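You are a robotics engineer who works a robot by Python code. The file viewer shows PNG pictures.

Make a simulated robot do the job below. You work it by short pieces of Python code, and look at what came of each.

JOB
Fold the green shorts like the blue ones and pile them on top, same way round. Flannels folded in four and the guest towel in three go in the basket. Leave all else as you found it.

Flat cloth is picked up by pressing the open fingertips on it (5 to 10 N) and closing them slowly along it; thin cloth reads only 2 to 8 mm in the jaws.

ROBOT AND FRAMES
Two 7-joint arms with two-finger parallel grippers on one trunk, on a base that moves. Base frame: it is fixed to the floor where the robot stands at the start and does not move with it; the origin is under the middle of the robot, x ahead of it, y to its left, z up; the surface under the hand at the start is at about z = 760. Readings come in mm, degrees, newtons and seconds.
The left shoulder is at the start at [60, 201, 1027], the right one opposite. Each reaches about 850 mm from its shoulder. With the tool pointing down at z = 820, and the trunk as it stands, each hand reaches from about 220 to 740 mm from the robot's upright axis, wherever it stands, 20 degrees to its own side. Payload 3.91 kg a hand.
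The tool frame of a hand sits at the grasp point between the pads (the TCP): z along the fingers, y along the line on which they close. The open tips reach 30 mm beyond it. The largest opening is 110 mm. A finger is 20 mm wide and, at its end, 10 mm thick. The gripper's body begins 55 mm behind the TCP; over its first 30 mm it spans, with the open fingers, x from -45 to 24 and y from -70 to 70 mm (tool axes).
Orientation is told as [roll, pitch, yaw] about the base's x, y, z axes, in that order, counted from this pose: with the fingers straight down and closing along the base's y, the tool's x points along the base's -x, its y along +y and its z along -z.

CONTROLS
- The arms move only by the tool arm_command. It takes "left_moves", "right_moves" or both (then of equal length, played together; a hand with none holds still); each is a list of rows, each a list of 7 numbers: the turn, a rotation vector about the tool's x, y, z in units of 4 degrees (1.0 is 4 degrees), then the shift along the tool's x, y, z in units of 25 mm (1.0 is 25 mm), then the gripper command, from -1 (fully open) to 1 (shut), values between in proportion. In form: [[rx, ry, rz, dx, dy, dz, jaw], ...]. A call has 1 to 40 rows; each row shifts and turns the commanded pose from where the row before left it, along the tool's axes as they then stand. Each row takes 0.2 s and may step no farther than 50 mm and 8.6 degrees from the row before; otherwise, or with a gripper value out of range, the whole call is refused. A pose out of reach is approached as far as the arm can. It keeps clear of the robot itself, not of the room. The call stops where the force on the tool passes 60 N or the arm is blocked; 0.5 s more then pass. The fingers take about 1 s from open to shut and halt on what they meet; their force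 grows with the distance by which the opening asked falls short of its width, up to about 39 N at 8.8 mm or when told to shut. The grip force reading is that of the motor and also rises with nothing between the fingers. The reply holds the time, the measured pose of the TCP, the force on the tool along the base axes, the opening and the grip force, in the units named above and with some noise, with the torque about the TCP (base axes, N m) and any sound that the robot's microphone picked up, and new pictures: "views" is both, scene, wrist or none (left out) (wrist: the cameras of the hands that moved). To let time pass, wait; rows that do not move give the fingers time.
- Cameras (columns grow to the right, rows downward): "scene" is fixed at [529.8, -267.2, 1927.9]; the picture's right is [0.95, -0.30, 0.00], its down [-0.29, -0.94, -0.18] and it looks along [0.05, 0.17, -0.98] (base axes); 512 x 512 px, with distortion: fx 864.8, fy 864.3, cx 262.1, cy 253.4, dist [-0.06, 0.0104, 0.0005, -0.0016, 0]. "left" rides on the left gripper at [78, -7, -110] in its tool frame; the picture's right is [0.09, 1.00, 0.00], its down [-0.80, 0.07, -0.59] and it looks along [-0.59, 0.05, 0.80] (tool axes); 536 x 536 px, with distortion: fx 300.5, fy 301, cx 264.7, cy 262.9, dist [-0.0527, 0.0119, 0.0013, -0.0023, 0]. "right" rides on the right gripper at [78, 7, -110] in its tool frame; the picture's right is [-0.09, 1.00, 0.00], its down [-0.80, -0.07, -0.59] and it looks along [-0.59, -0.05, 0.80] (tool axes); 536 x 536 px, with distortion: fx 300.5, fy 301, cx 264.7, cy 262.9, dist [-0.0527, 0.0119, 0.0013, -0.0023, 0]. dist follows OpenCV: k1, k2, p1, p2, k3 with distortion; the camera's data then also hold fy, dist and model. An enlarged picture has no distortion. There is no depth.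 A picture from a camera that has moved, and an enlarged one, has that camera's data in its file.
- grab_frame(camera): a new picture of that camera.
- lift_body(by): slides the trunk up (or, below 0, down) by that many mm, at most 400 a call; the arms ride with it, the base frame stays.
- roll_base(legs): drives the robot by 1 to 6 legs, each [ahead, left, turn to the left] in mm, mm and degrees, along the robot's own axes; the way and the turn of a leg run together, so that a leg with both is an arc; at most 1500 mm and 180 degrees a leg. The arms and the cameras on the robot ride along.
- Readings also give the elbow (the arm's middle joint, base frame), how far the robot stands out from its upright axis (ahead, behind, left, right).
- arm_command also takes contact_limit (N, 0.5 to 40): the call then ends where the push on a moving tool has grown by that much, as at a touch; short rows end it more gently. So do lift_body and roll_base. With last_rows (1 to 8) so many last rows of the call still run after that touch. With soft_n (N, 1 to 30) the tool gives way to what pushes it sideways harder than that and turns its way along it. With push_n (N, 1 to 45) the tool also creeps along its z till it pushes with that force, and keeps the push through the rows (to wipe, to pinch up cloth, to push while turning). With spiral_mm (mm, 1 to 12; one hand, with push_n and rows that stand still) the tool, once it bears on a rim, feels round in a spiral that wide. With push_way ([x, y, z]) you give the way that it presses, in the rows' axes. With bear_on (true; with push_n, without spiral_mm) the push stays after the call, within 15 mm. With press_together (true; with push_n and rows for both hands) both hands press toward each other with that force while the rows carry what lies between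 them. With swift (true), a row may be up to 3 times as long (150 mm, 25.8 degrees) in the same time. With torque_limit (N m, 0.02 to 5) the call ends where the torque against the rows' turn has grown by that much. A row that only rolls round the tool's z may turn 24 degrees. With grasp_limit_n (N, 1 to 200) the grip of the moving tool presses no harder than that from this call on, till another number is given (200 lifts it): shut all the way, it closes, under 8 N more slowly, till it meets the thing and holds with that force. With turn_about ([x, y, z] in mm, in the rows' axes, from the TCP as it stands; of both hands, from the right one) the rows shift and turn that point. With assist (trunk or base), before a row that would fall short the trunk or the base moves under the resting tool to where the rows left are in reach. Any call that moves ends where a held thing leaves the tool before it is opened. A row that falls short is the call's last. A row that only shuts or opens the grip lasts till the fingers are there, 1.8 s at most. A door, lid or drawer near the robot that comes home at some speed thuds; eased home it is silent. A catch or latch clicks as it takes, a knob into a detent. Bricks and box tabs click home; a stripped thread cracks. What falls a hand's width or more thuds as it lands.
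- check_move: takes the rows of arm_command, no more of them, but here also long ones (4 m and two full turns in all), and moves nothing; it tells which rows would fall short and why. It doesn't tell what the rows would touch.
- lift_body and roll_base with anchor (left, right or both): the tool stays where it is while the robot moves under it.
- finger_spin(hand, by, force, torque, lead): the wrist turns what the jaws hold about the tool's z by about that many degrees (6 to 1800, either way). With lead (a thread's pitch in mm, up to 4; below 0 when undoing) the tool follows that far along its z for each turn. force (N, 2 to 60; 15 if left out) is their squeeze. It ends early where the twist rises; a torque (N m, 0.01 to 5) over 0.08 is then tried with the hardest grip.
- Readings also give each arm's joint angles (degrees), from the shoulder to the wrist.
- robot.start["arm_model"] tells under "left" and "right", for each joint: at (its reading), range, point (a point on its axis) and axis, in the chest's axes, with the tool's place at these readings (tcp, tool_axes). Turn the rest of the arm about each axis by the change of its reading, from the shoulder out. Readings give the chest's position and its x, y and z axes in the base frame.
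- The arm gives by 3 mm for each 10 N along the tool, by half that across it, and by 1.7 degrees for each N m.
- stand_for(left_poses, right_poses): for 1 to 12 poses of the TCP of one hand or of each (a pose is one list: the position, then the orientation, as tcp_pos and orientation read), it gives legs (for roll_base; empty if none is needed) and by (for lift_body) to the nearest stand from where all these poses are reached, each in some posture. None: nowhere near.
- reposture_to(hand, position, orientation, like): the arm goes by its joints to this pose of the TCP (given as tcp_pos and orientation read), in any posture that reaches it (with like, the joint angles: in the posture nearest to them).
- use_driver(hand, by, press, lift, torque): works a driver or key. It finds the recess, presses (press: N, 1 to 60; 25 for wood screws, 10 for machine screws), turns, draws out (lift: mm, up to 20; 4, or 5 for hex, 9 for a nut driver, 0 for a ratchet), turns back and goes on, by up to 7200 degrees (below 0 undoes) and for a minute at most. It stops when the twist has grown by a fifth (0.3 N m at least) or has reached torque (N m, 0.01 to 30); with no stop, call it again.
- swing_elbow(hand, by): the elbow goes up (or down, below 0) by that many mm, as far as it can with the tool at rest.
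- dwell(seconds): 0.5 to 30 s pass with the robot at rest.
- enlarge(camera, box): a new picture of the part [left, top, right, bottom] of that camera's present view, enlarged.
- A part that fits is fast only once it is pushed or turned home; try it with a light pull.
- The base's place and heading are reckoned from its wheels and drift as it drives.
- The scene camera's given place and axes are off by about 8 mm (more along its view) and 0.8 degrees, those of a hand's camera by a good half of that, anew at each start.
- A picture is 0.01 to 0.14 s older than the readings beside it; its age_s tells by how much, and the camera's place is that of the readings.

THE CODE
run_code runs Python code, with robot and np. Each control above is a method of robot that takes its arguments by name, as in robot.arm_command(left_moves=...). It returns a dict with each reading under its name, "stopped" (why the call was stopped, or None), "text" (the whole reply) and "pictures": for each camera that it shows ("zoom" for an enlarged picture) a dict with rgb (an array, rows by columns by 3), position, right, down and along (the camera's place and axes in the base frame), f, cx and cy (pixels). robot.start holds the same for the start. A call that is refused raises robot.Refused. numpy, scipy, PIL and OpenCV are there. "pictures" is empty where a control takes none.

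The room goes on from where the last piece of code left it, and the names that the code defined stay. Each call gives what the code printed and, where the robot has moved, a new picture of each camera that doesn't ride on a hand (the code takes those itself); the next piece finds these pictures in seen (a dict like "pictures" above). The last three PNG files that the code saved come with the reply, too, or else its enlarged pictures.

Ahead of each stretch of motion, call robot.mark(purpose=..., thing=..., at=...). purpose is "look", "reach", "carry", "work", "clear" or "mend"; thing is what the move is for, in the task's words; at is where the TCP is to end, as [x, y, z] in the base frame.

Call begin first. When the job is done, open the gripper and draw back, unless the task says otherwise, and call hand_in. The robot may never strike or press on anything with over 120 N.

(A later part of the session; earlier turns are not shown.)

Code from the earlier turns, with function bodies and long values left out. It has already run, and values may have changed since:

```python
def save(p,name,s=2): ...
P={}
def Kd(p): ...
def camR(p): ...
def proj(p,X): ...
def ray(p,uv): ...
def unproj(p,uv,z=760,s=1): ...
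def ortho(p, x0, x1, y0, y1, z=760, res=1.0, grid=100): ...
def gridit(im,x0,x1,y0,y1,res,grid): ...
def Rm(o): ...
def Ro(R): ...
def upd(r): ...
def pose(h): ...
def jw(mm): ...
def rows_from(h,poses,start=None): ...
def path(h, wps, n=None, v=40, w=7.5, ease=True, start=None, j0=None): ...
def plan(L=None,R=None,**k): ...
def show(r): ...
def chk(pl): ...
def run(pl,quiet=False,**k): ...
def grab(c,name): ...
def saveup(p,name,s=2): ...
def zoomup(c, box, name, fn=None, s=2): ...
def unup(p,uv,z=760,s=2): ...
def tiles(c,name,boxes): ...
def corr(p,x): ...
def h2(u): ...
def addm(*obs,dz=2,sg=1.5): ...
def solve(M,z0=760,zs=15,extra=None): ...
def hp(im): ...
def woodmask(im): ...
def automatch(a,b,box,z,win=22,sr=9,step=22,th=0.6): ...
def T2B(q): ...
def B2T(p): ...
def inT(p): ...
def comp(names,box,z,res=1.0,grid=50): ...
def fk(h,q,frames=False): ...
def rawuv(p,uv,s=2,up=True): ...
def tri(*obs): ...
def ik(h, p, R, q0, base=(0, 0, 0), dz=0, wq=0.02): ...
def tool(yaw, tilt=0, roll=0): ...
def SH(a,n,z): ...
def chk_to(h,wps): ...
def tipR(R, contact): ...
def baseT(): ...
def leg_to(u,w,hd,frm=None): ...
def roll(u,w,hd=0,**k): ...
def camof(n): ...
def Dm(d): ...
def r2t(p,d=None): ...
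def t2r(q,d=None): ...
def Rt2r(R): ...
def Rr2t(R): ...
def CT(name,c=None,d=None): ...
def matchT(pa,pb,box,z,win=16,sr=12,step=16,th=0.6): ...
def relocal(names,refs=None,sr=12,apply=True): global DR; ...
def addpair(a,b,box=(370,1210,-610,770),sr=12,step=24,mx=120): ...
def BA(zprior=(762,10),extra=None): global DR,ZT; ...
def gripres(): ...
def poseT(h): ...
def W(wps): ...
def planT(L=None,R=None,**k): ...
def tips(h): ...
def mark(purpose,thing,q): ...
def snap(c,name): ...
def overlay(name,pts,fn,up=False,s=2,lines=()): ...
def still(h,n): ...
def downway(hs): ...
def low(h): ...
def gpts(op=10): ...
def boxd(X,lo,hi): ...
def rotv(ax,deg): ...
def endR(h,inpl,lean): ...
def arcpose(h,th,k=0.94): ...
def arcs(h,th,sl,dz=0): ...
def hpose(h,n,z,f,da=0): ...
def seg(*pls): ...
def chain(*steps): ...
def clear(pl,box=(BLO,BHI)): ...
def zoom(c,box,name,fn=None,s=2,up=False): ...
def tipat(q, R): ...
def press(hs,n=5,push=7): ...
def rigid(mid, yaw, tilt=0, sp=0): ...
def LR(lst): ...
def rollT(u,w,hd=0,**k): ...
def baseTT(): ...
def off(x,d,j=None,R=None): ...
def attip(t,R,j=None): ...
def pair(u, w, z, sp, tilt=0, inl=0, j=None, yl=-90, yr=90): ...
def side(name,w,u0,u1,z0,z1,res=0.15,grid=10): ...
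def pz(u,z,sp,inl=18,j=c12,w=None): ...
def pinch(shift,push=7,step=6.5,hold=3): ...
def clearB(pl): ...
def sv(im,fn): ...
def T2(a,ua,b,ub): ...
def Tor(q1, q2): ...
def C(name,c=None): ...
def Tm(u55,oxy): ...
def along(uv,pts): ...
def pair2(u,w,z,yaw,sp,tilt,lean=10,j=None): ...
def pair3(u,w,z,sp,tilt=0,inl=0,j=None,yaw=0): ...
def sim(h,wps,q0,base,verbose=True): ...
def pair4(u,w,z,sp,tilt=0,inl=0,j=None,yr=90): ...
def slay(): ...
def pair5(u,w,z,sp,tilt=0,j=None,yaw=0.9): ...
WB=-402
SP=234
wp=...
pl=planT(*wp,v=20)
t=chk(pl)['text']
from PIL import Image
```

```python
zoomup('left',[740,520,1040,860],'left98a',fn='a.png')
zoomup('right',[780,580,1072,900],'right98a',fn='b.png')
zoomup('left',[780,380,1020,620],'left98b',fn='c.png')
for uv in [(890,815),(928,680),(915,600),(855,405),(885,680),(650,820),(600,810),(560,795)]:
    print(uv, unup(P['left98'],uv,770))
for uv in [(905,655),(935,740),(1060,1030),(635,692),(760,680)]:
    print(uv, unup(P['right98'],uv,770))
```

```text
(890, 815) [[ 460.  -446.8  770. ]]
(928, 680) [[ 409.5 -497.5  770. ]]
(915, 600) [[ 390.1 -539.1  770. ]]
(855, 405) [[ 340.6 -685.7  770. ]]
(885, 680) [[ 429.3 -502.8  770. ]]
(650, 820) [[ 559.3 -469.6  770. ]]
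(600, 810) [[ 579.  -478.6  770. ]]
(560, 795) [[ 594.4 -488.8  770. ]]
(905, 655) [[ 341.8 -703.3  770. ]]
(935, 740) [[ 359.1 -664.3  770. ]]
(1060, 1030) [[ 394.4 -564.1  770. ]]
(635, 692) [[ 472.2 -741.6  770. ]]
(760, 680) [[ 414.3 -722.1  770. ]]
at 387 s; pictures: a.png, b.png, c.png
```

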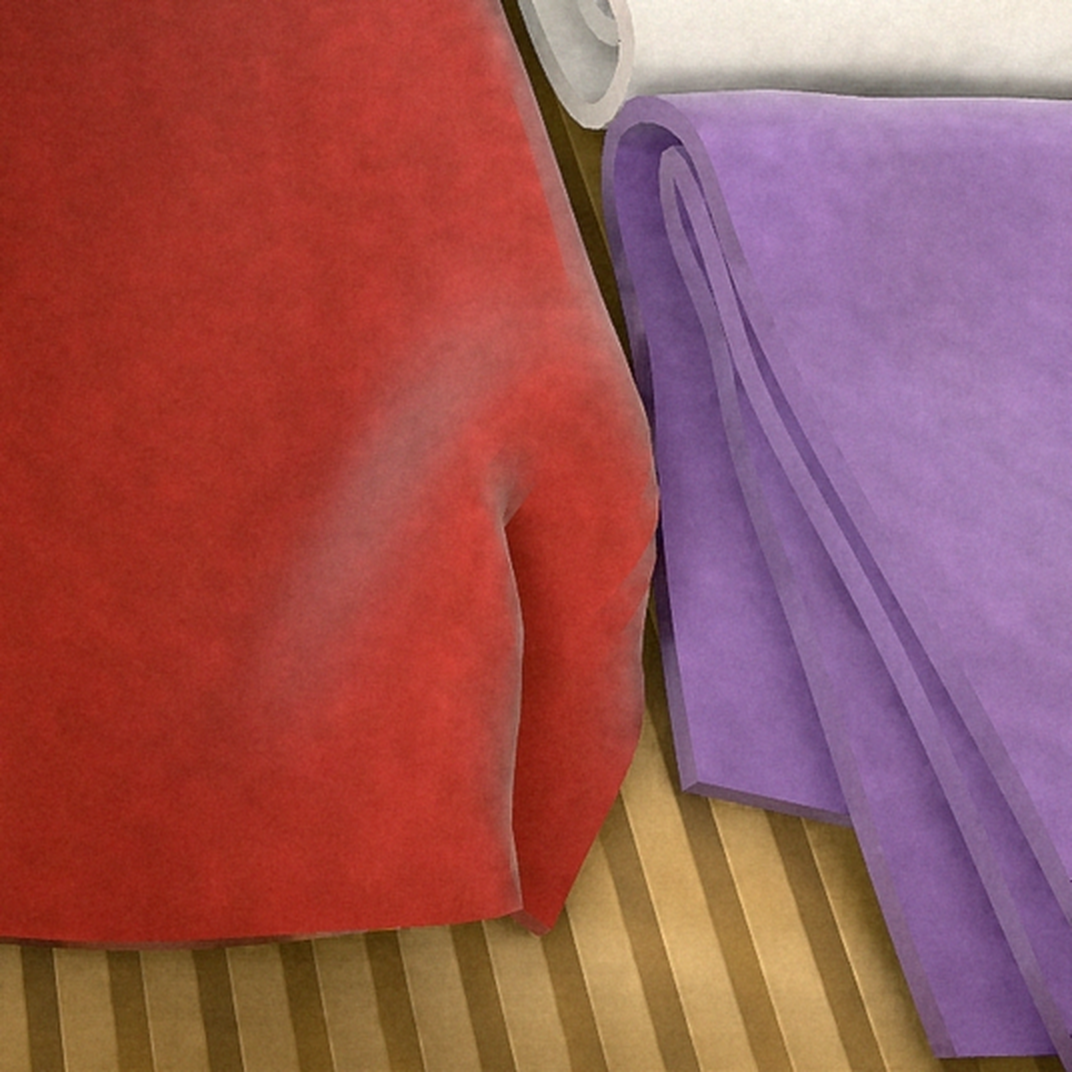

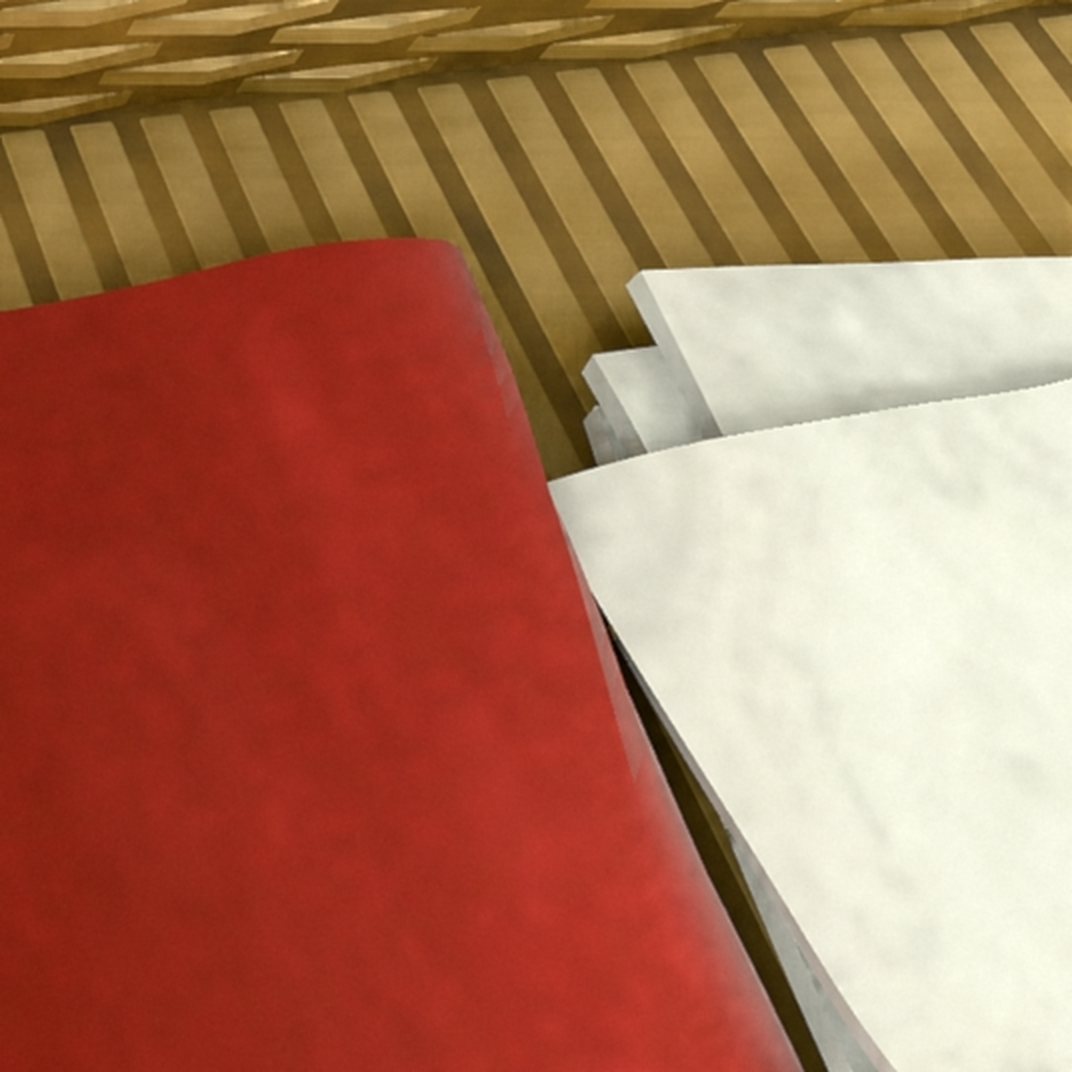

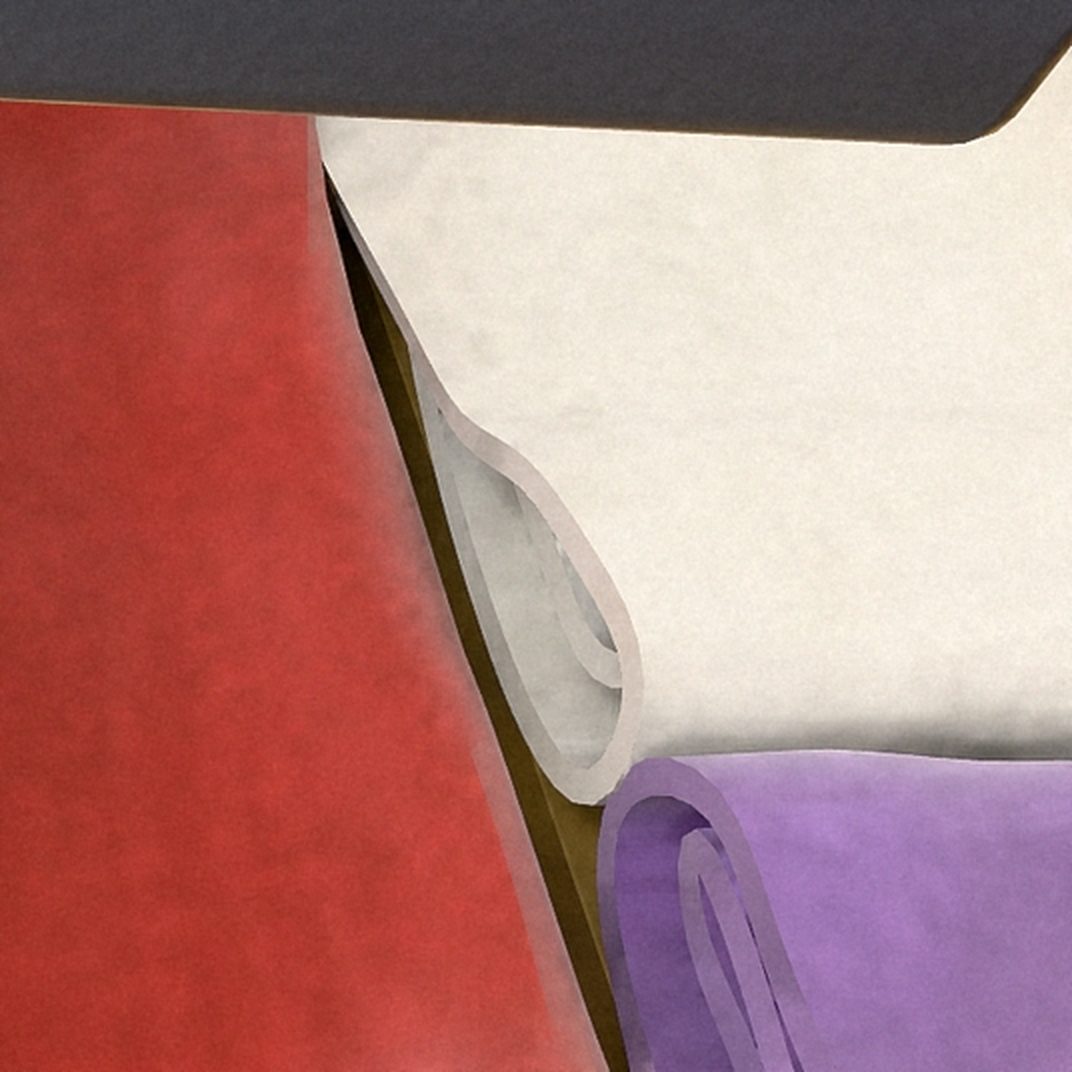

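```python
WB=-402;SP=234
wp=[pair5(700,WB,975,SP,2),pair5(640,WB,1060,SP,0),pair5(590,WB,1135,SP,0)]
pl=planT(*LR(wp),v=110)
print(clearB(pl),chk(pl)['text'][:200])
mark('mend','guest towel',[590,WB,1135])
r=run(pl)
robot.dwell(seconds=1.0)
snap('left','left99'); snap('right','right99')
saveup(P['left99'],'l99.png',2); saveup(P['right99'],'r99.png',2)
print(tips('left'),tips('right'))
```

```text
left 7 rows {'near': 299, 'far': 73, 'left': 85, 'right': 300} min z 929.3
right 7 rows {'near': 303, 'far': 73, 'left': 277, 'right': 93} min z 928.9
hands apart 80
every row is in reach
None every row is in reach
t 392.2 stopped: None
  left [466.4, -459.0, 1165.0] [0.0, 0.3, -107.6] F [-0.1, 0.4, -0.1] open 4.2 gf 38.8 J [-31.1, 23.3, -8.9, 70.1, -15.3, 94.7, -67.2] el [227.0, -258.0, 1342.0]
  right [394.4, -680.6, 1165.1] [0.2, 0.0, -107.6] F [0.7, -0.1, -0.9] open 5.4 gf 6.2 J [-12.7, 25.2, 22.4, 69.7, 153.7, -97.6, -57.4] el [93.0, -760.0, 1325.0]
  base [-9.6, -431.5, -17.7] trunk [-471.0, 119.0] out [520.0, 290.0, 310.0, 360.0]
[ 589. -286. 1135.] [ 591.3 -519.1 1135.1]
at 395 s; pictures: scene, l99.png, r99.png
```

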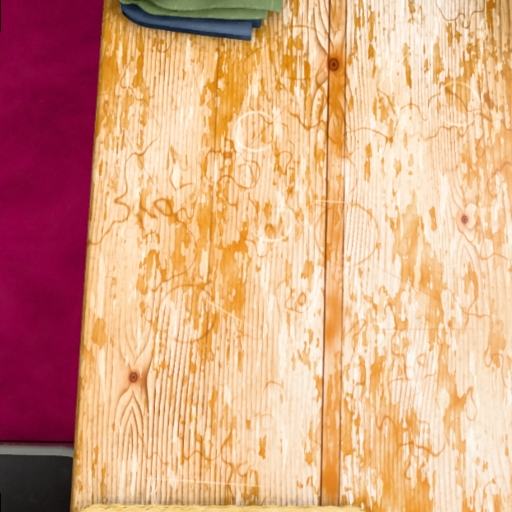

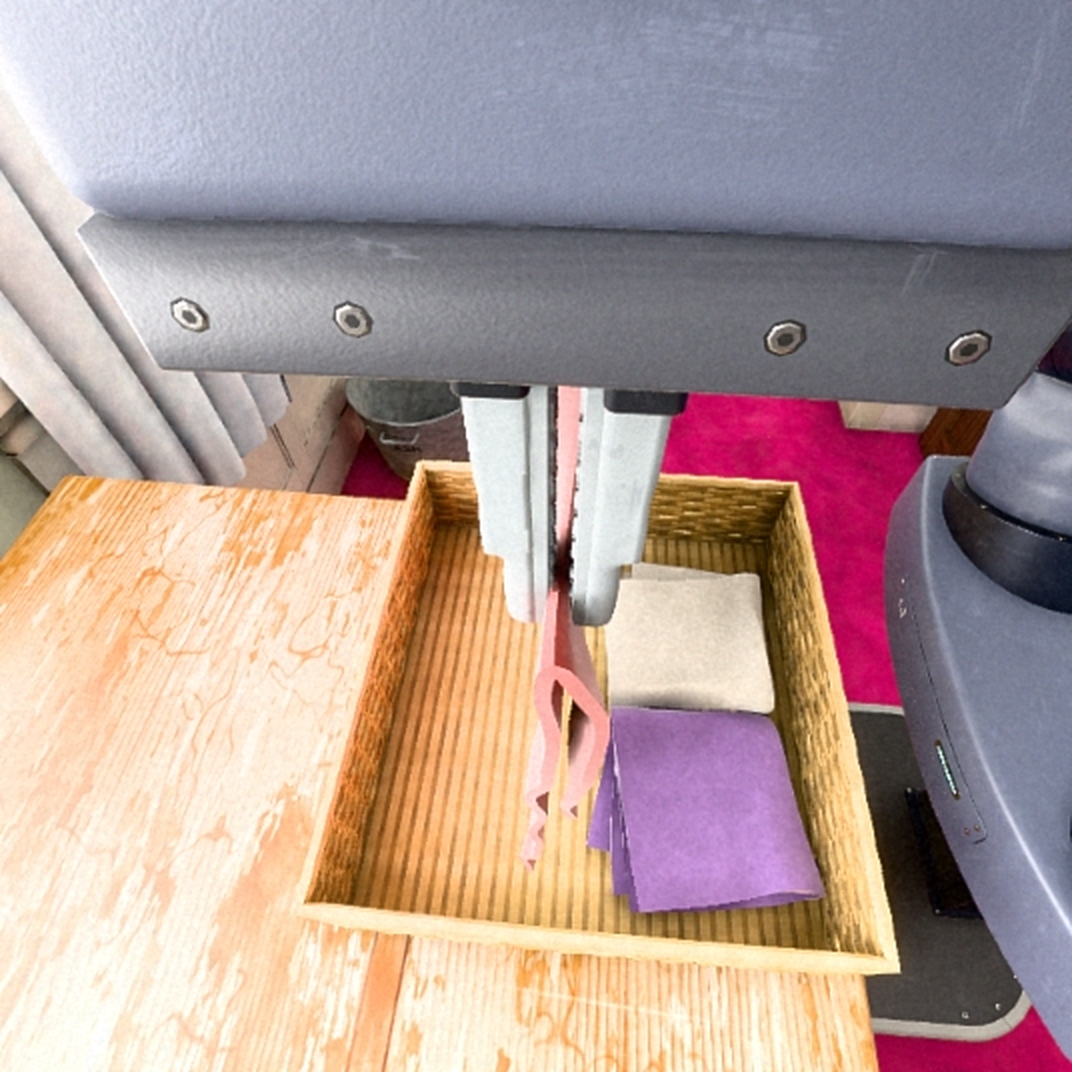

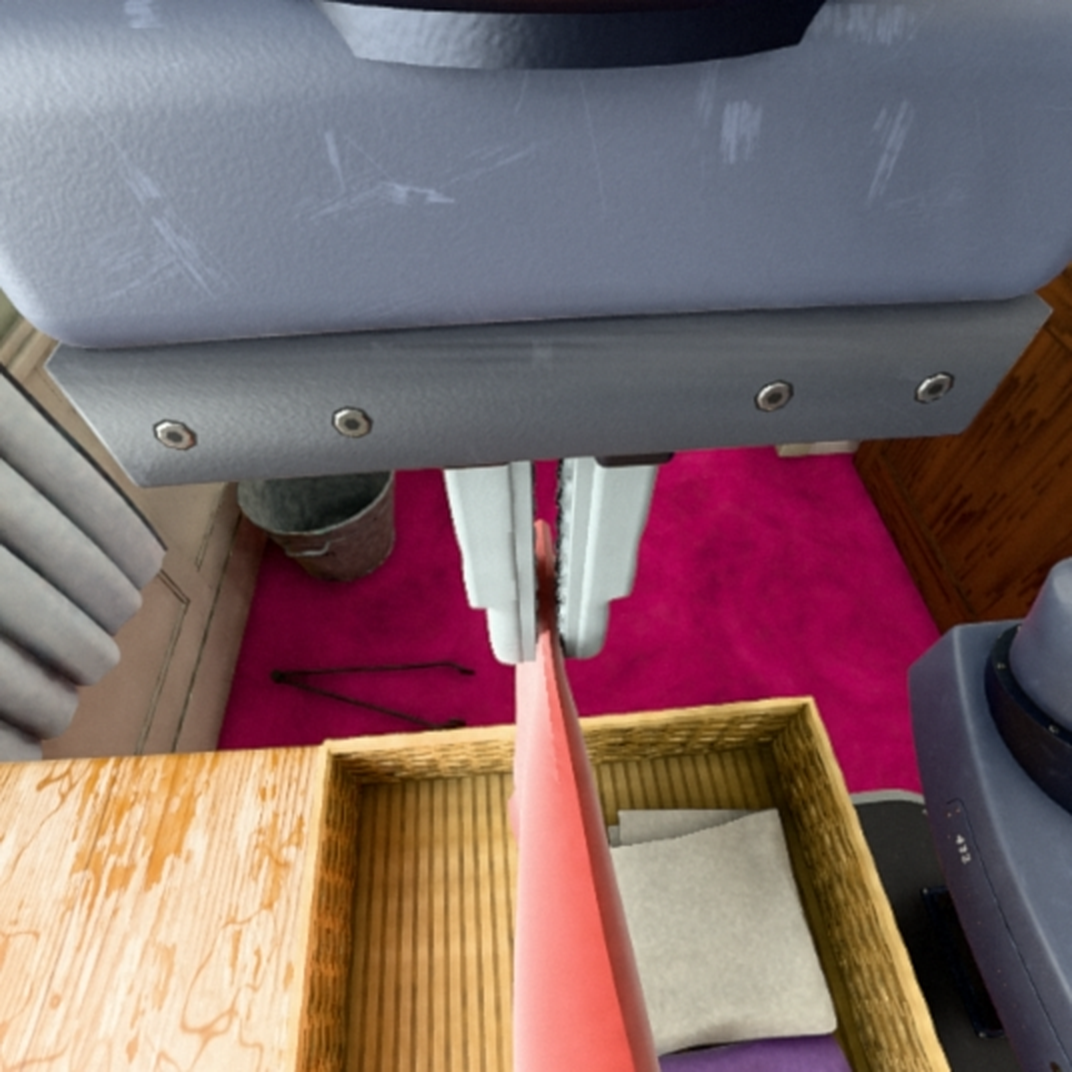

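```python
zoomup('left',[450,640,690,880],'left99a',fn='a.png')
c=CT('left99')
print({k:(np.round(v,3) if k!='rgb' else None) for k,v in c.items() if k!='rgb'})
# ray directions for edge points, intersect with plane w=-257 (towel's left edge)
for nm,uv in [('long end',(529,868)),('flap end',(574,815)),('top',(552,670))]:
    a=unup(c,uv,900)[0]; b=unup(c,uv,800)[0]
    print(nm,a,b)
    for wE in (-252,-257,-262):
        t=(wE-a[1])/(b[1]-a[1]); print('   ',wE,a+t*(b-a))
```

```text
Traceback (most recent call last):
  File "code156", line 3, in <module>
    print({k:(np.round(v,3) if k!='rgb' else None) for k,v in c.items() if k!='rgb'})
              ~~~~~~~~^^^^^
numpy._core._exceptions._UFuncNoLoopError: ufunc 'multiply' did not contain a loop with signature matching types (dtype('<U6'), dtype('float64')) -> None
at 398 s; pictures: a.png
```

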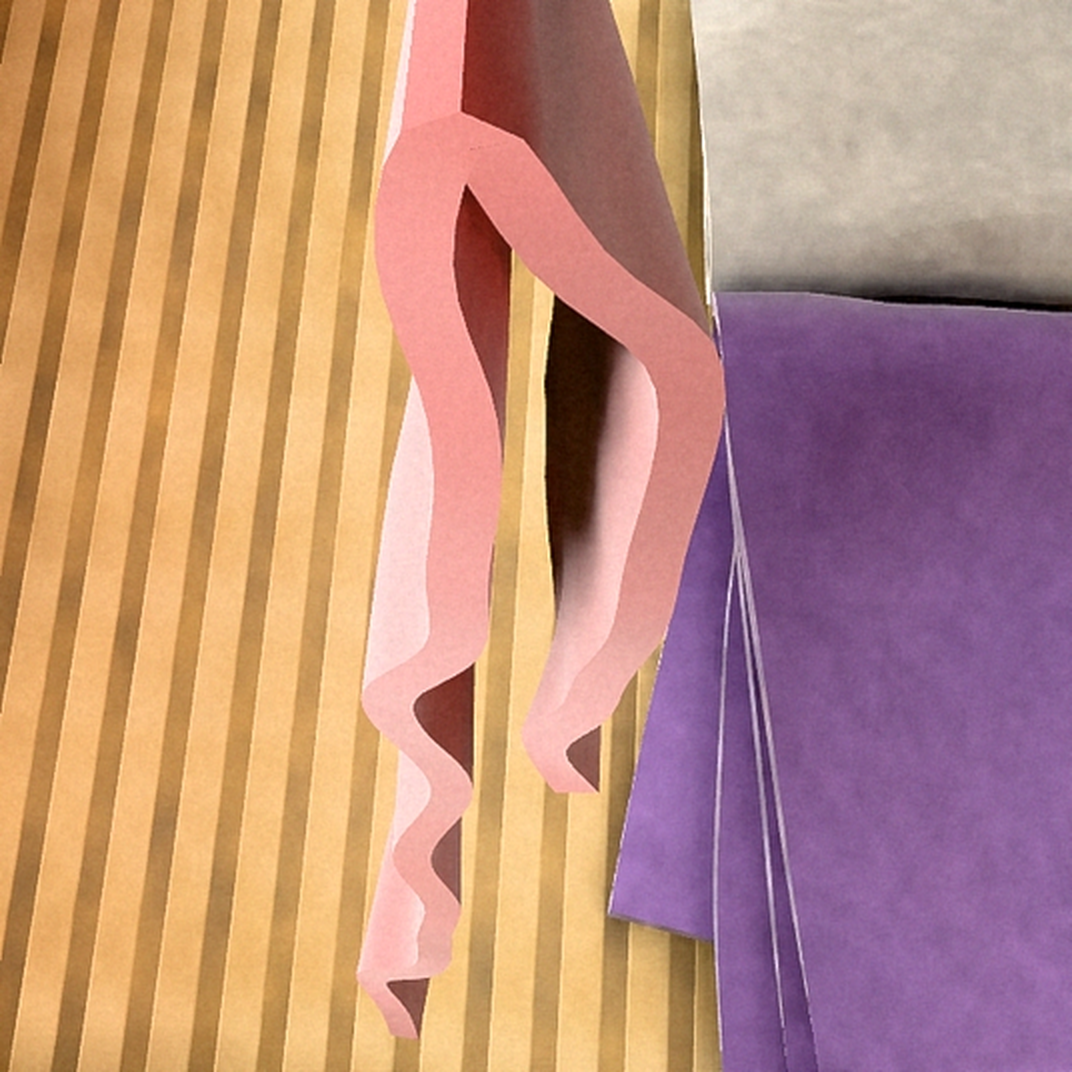

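```python
zoomup('left',[500,790,600,890],'left99b',fn='a.png')
c=CT('left99'); print(c['position'],c['along'])
cz=CT('left99a'); print(cz['position'],cz['along'],cz['f'],cz['cx'],cz['cy'],cz['rgb'].shape)
for nm,uv in [('long end',(529,868)),('flap end',(574,815)),('top',(552,670))]:
    for z in (1100,1010,990,970,850,830,810):
        print(nm,z,np.round(unup(c,uv,z)[0],1))
```

```text
[ 582.6 -203.2 1269.7] [ 0.1 -0.6 -0.8]
[ 582.6 -203.2 1269.7] [ 0.1 -0.6 -0.8] 1308.7 327.6 740.2 (536, 536, 3)
long end 1100 [ 589.7 -224.7 1100. ]
long end 1010 [ 593.5 -236.2 1010. ]
long end 990 [ 594.3 -238.7  990. ]
long end 970 [ 595.1 -241.2  970. ]
long end 850 [ 600.1 -256.5  850. ]
long end 830 [ 601. -259.  830.]
long end 810 [ 601.8 -261.5  810. ]
flap end 1100 [ 579.3 -238.7 1100. ]
flap end 1010 [ 577.5 -257.5 1010. ]
flap end 990 [ 577.1 -261.7  990. ]
flap end 970 [ 576.7 -265.9  970. ]
flap end 850 [ 574.3 -291.   850. ]
flap end 830 [ 573.9 -295.2  830. ]
flap end 810 [ 573.5 -299.3  810. ]
top 1100 [ 588.9 -279.5 1100. ]
top 1010 [ 592.2 -320.  1010. ]
top 990 [ 593. -329.  990.]
top 970 [ 593.7 -338.   970. ]
top 850 [ 598.2 -392.   850. ]
top 830 [ 598.9 -401.   830. ]
top 810 [ 599.6 -410.   810. ]
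at 401 s; pictures: a.png
```

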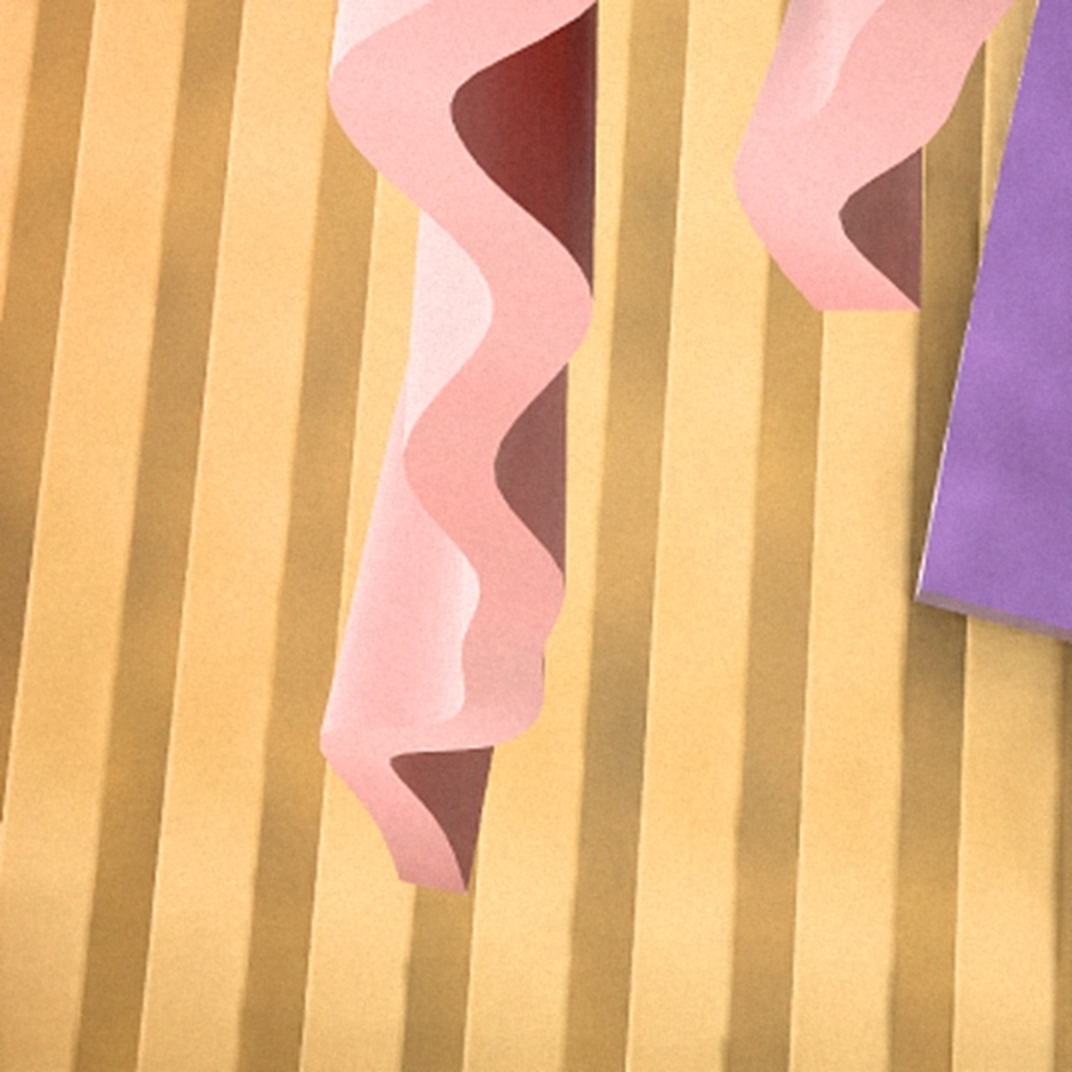

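```python
a=[pair5(505,WB,1110,SP,0)]
b=[pair5(545,WB,1080,SP,0),pair5(590,WB,1055,SP,0),pair5(626,WB,1031,SP,1)]
pl=chain((*LR(a),dict(v=70)),(*LR(b),dict(v=65)))
print(clearB(pl),chk(pl)['text'][:200])
mark('work','guest towel',[626,WB,1031])
r=run(pl)
snap('left','left100'); snap('right','right100')
saveup(P['left100'],'l100.png',2); saveup(P['right100'],'r100.png',2)
zoomup('left',[450,640,730,920],'left100a',fn='a.png')
print(tips('left'),tips('right'))
```

```text
left 5 rows {'near': 262, 'far': 201, 'left': 182, 'right': 342} min z 1032.8
right 5 rows {'near': 264, 'far': 199, 'left': 331, 'right': 185} min z 1032.8
hands apart 79
every row is in reach
None every row is in reach
t 405.9 stopped: None
  left [499.6, -469.5, 1061.6] [0.7, -0.1, -107.4] F [-0.1, -0.1, 0.0] open 4.2 gf 39.9 J [-25.6, 29.3, -9.4, 79.4, -15.0, 77.3, -68.4] el [258.0, -275.0, 1328.0]
  right [429.1, -692.2, 1060.8] [1.1, -0.1, -107.5] F [0.7, 0.0, -0.5] open 5.4 gf 7.0 J [-8.9, 31.3, 18.8, 78.9, 151.4, -80.9, -57.6] el [124.0, -768.0, 1308.0]
  base [-9.6, -431.5, -17.7] trunk [-471.0, 119.0] out [560.0, 290.0, 300.0, 350.0]
[ 624.2 -285.6 1031.6] [ 628.3 -519.2 1030.8]
at 408 s; pictures: scene, l100.png, r100.png, a.png
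```

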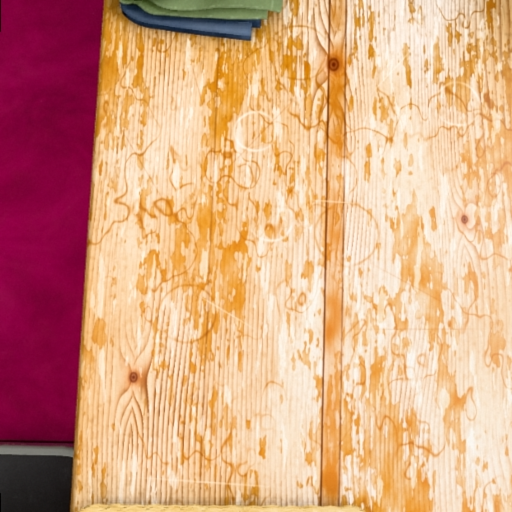

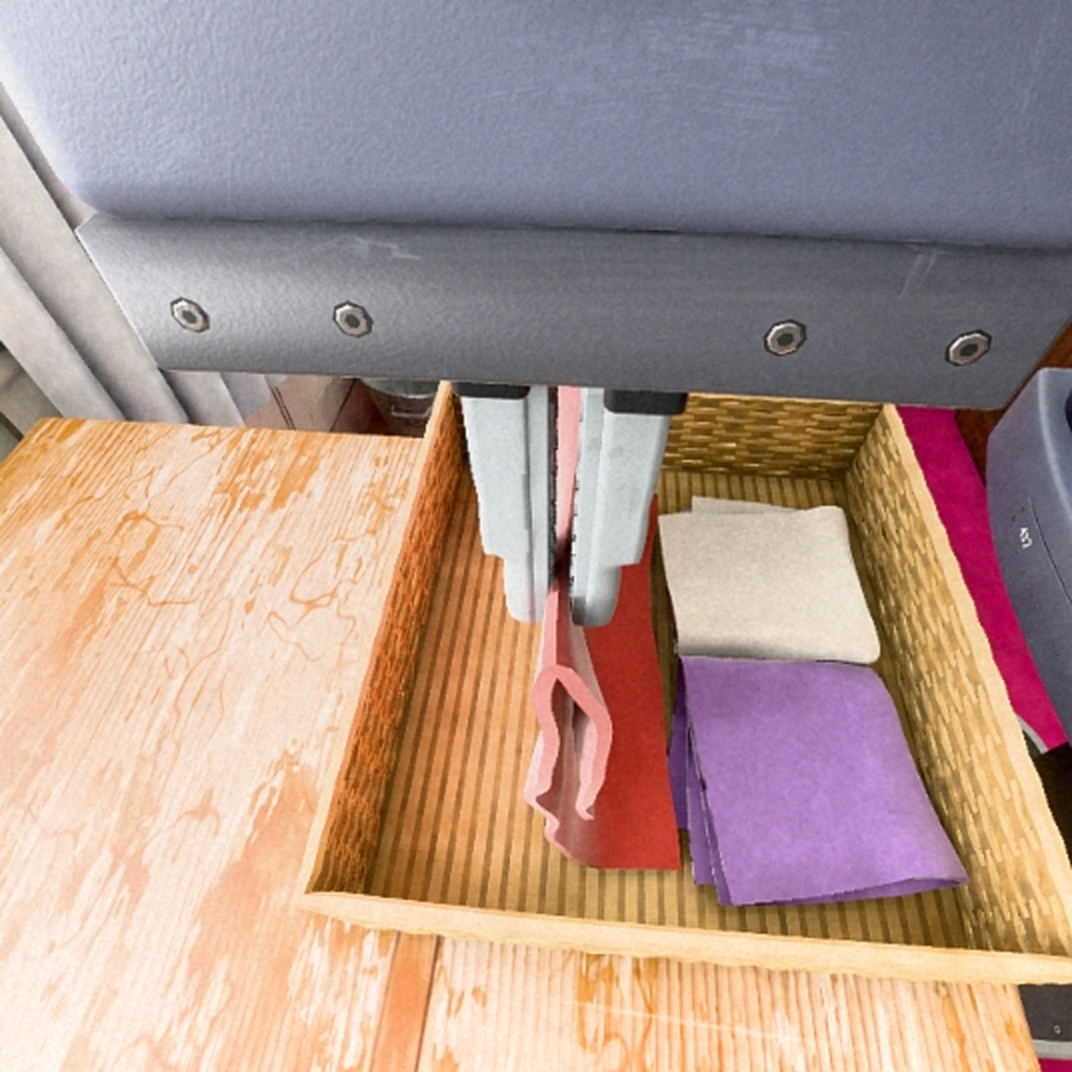

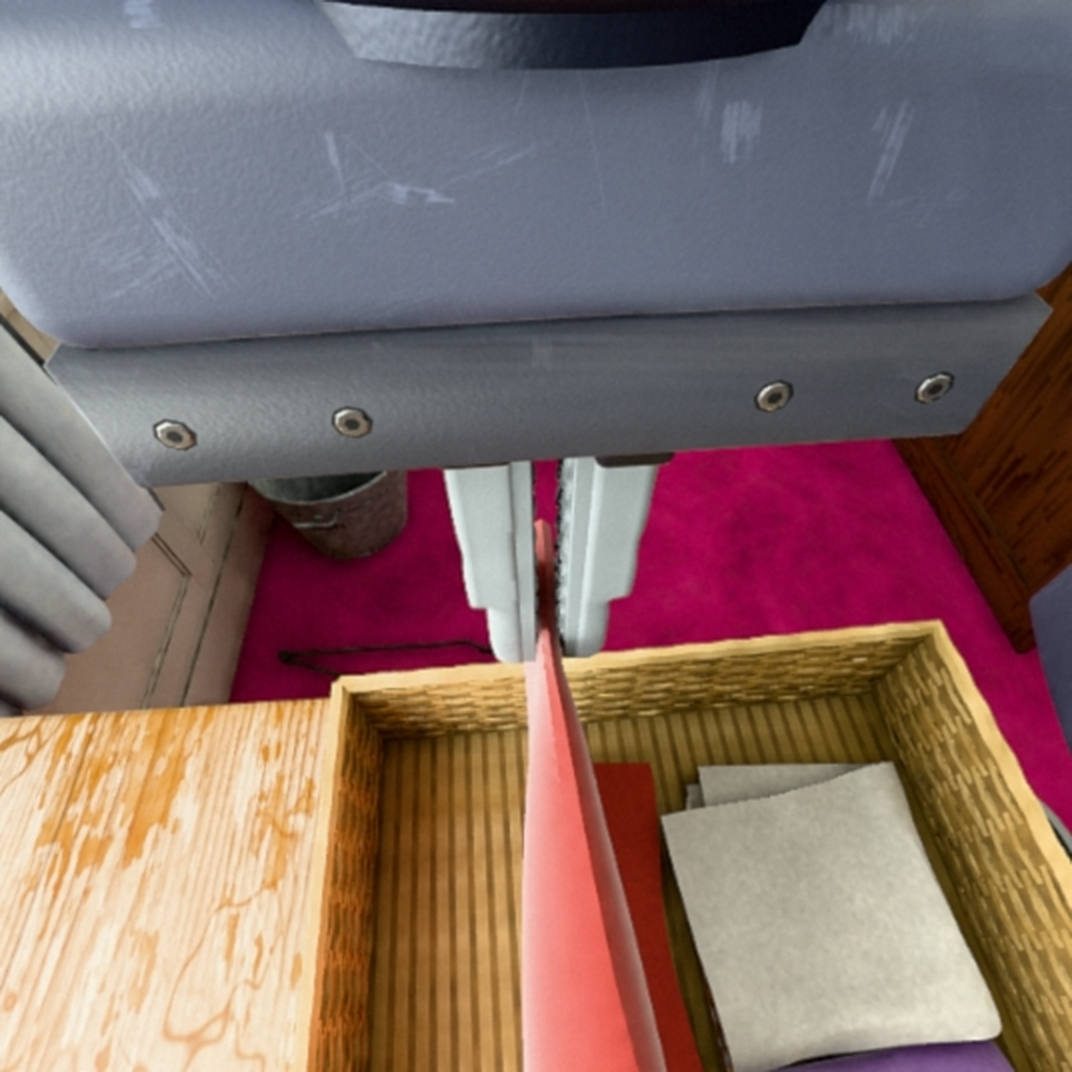

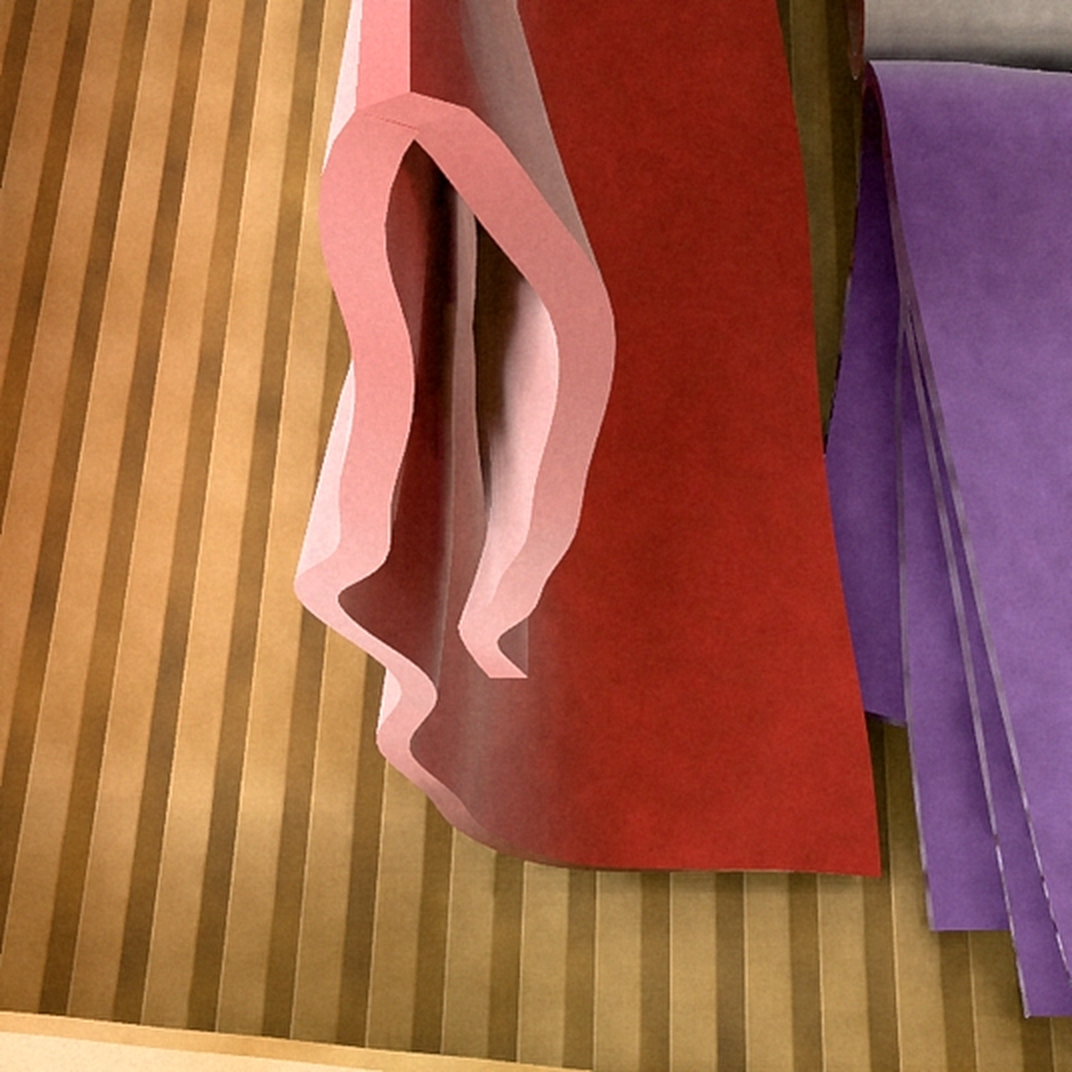

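```python
cl=CT('left100');cr=CT('right100')
for uv in [(681,868),(668,760),(658,660),(656,495),(600,868),(560,855)]: print('L',uv,np.round(unup(cl,uv,770)[0],1))
for uv in [(651,763),(662,880),(698,1070)]: print('R',uv,np.round(unup(cr,uv,770)[0],1))
print(T2('left100',(656,495),'right100',(651,763)) if True else '')
for uv in [(362,895),(385,738),(375,1070)]:
    print(uv,np.round(unup(cl if uv[0]==362 else cr,uv,766)[0],1))
```

```text
L (681, 868) [ 548.2 -263.7  770. ]
L (668, 760) [ 555.1 -326.9  770. ]
L (658, 660) [ 561.2 -397.6  770. ]
L (656, 495) [ 561.7 -554.2  770. ]
L (600, 868) [ 595.7 -259.   770. ]
L (560, 855) [ 619.8 -263.6  770. ]
R (651, 763) [ 559.6 -555.1  770. ]
R (662, 880) [ 565.3 -486.3  770. ]
R (698, 1070) [ 563.2 -397.2  770. ]
Traceback (most recent call last):
  File "code159", line 4, in <module>
    print(T2('left100',(656,495),'right100',(651,763)) if True else '')
          ~~^^^^^^^^^^^^^^^^^^^^^^^^^^^^^^^^^^^^^^^^^^
  File "code86", line 3, in T2
    def T2(a,ua,b,ub): return tri((a,rawuv(a,ua,2,True)),(b,rawuv(b,ub,2,True)))
                                     ~~~~~^^^^^^^^^^^^^
  File "code12", line 3, in rawuv
    H,W=p['rgb'].shape[:2]; uv=(np.array(uv,float)+0.5)/s-0.5
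        ~^^^^^^^
TypeError: string indices must be integers, not 'str'
at 408 s; pictures: none, as the robot has not moved
```

```python
b=[pair5(668,WB,995,SP,2),pair5(724,WB,932,SP,3)]
pl=planT(*LR(b),v=70)
print(clearB(pl),chk(pl)['text'][:200])
mark('work','guest towel',[724,WB,932])
r=run(pl,quiet=True)
snap('left','left101'); snap('right','right101')
saveup(P['left101'],'l101.png',2); saveup(P['right101'],'r101.png',2)
zoomup('left',[450,620,730,900],'left101a',fn='a.png')
print(tips('left'),tips('right'))
```

```text
left 3 rows {'near': 290, 'far': 78, 'left': 89, 'right': 301} min z 933.5
right 3 rows {'near': 293, 'far': 78, 'left': 280, 'right': 97} min z 933.5
hands apart 81
every row is in reach
None every row is in reach
[ 722.5 -285.8  931.9] [ 725.4 -518.8  931.8]
at 416 s; pictures: scene, l101.png, r101.png, a.png
```

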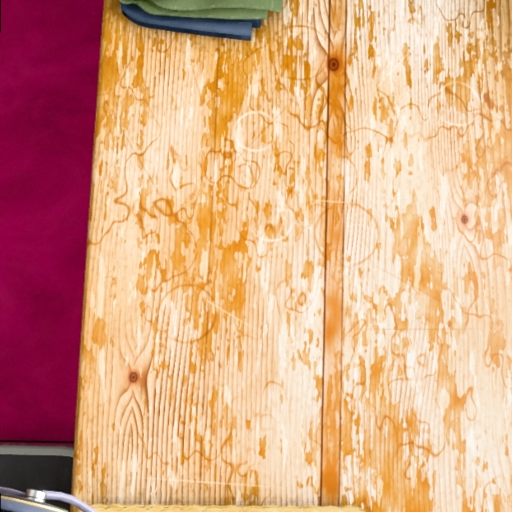

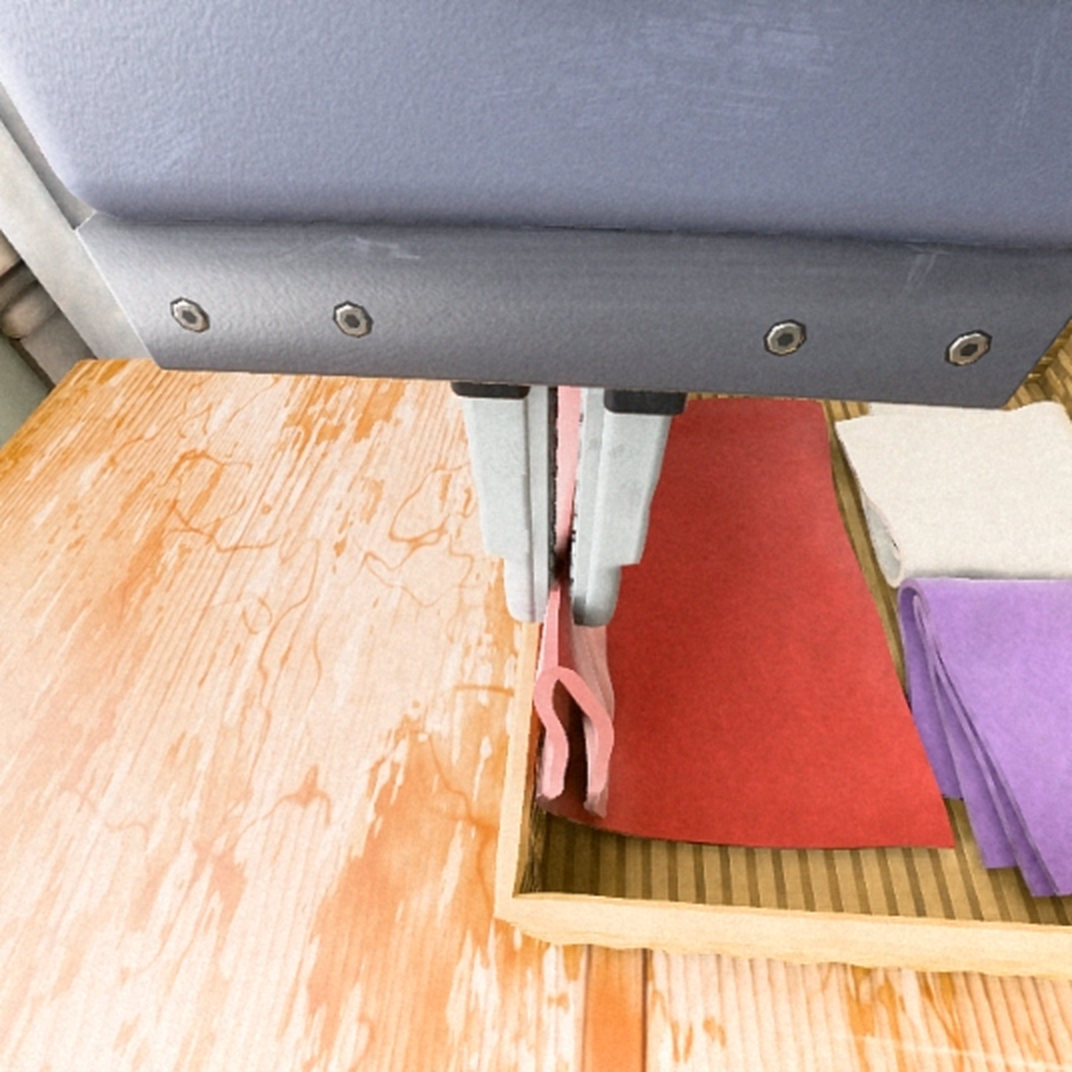

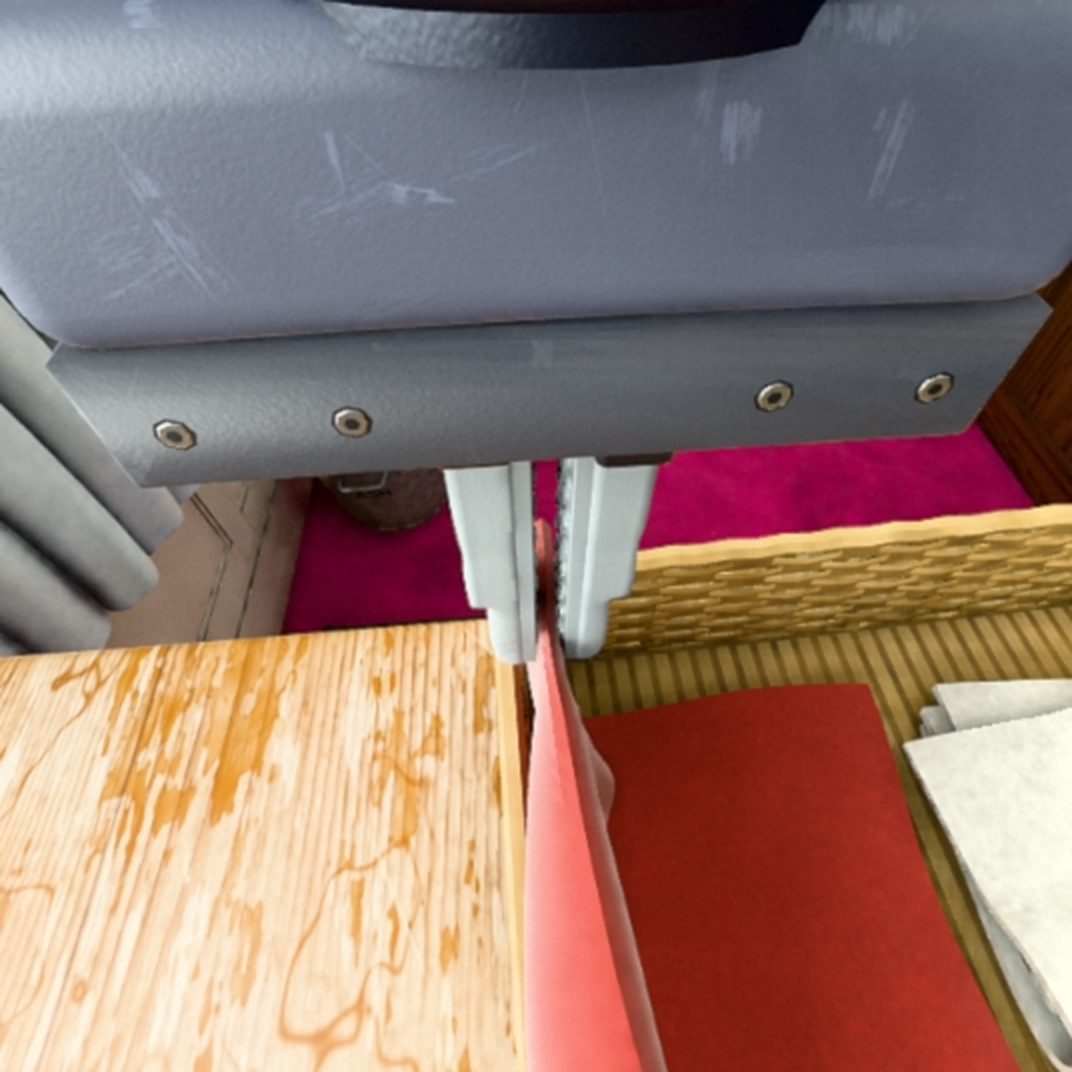

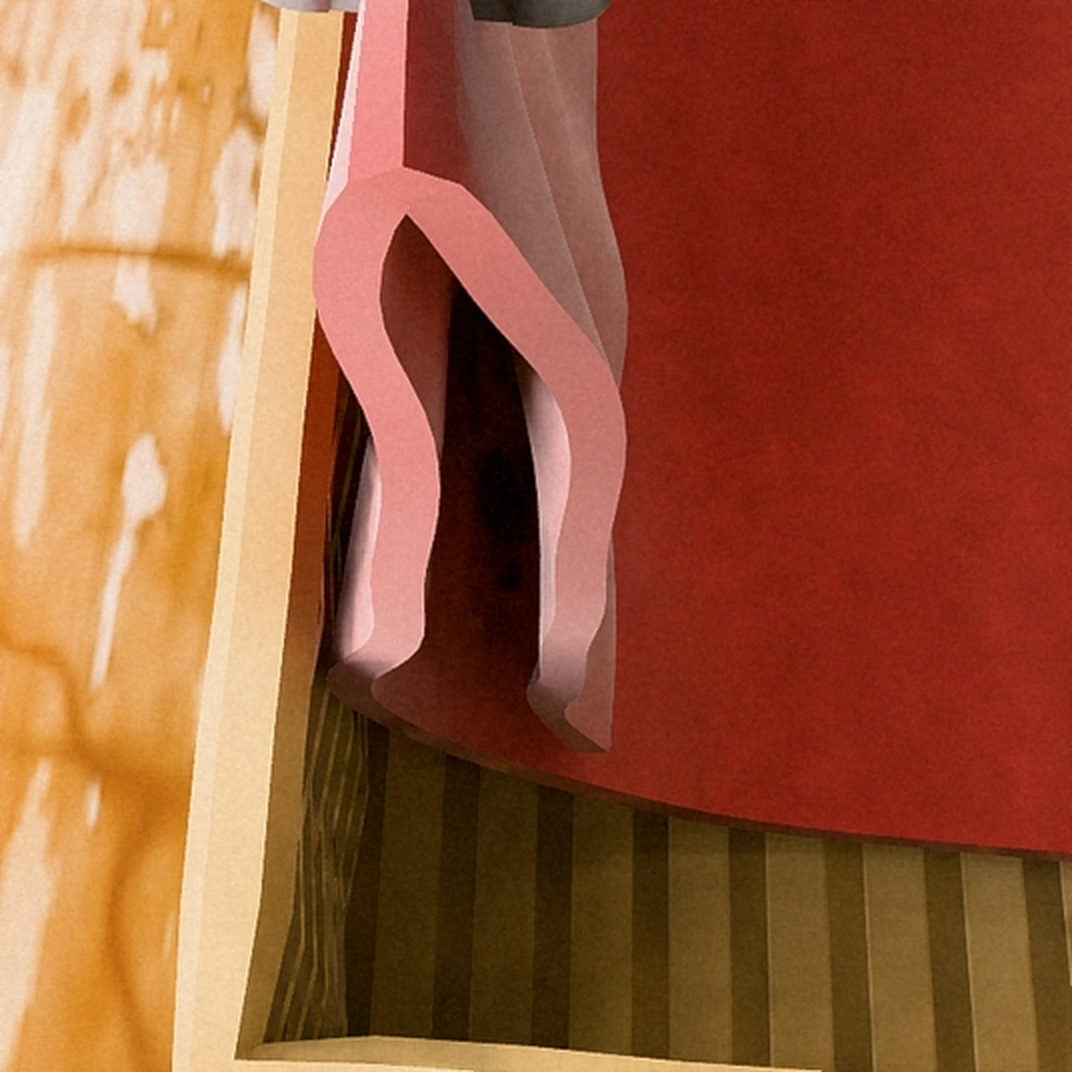

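```python
b=[pair5(700,WB,927,SP,6),pair5(672,WB,906,SP,12),pair5(636,WB,868,SP,21),pair5(598,WB,830,SP,30),pair5(566,WB,800,SP,35)]
pl=planT(*LR(b),v=70)
print(clearB(pl),chk(pl)['text'][:200])
mark('work','guest towel',[566,WB,800])
r=run(pl,quiet=False)
snap('left','left102'); snap('right','right102')
saveup(P['left102'],'l102.png',2); saveup(P['right102'],'r102.png',2)
print(tips('left'),tips('right'))
```

```text
left 6 rows {'near': 46, 'far': 74, 'left': 34, 'right': 256} min z 795.9
right 6 rows {'near': 49, 'far': 71, 'left': 185, 'right': 22} min z 795.9
hands apart 80
every row is in reach
None every row is in reach
t 420.8 stopped: None
  left [426.8, -444.3, 824.2] [35.1, -0.1, -107.6] F [-1.0, -0.2, 0.2] open 4.1 gf 39.2 J [-59.1, 61.2, -52.4, 133.8, -21.6, -26.4, -38.6] el [194.0, -483.0, 1267.0]
  right [356.7, -667.7, 824.6] [35.1, 0.3, -107.9] F [0.5, 0.1, -0.6] open 5.4 gf 5.6 J [-20.0, 43.9, -3.3, 132.3, 44.8, -35.4, 56.3] el [189.0, -721.0, 1283.0]
  base [-9.6, -431.5, -17.7] trunk [-471.0, 119.0] out [450.0, 290.0, 300.0, 290.0]
[ 564.1 -284.5  799.7] [ 568.6 -518.6  800.1]
at 421 s; pictures: scene, l102.png, r102.png
```

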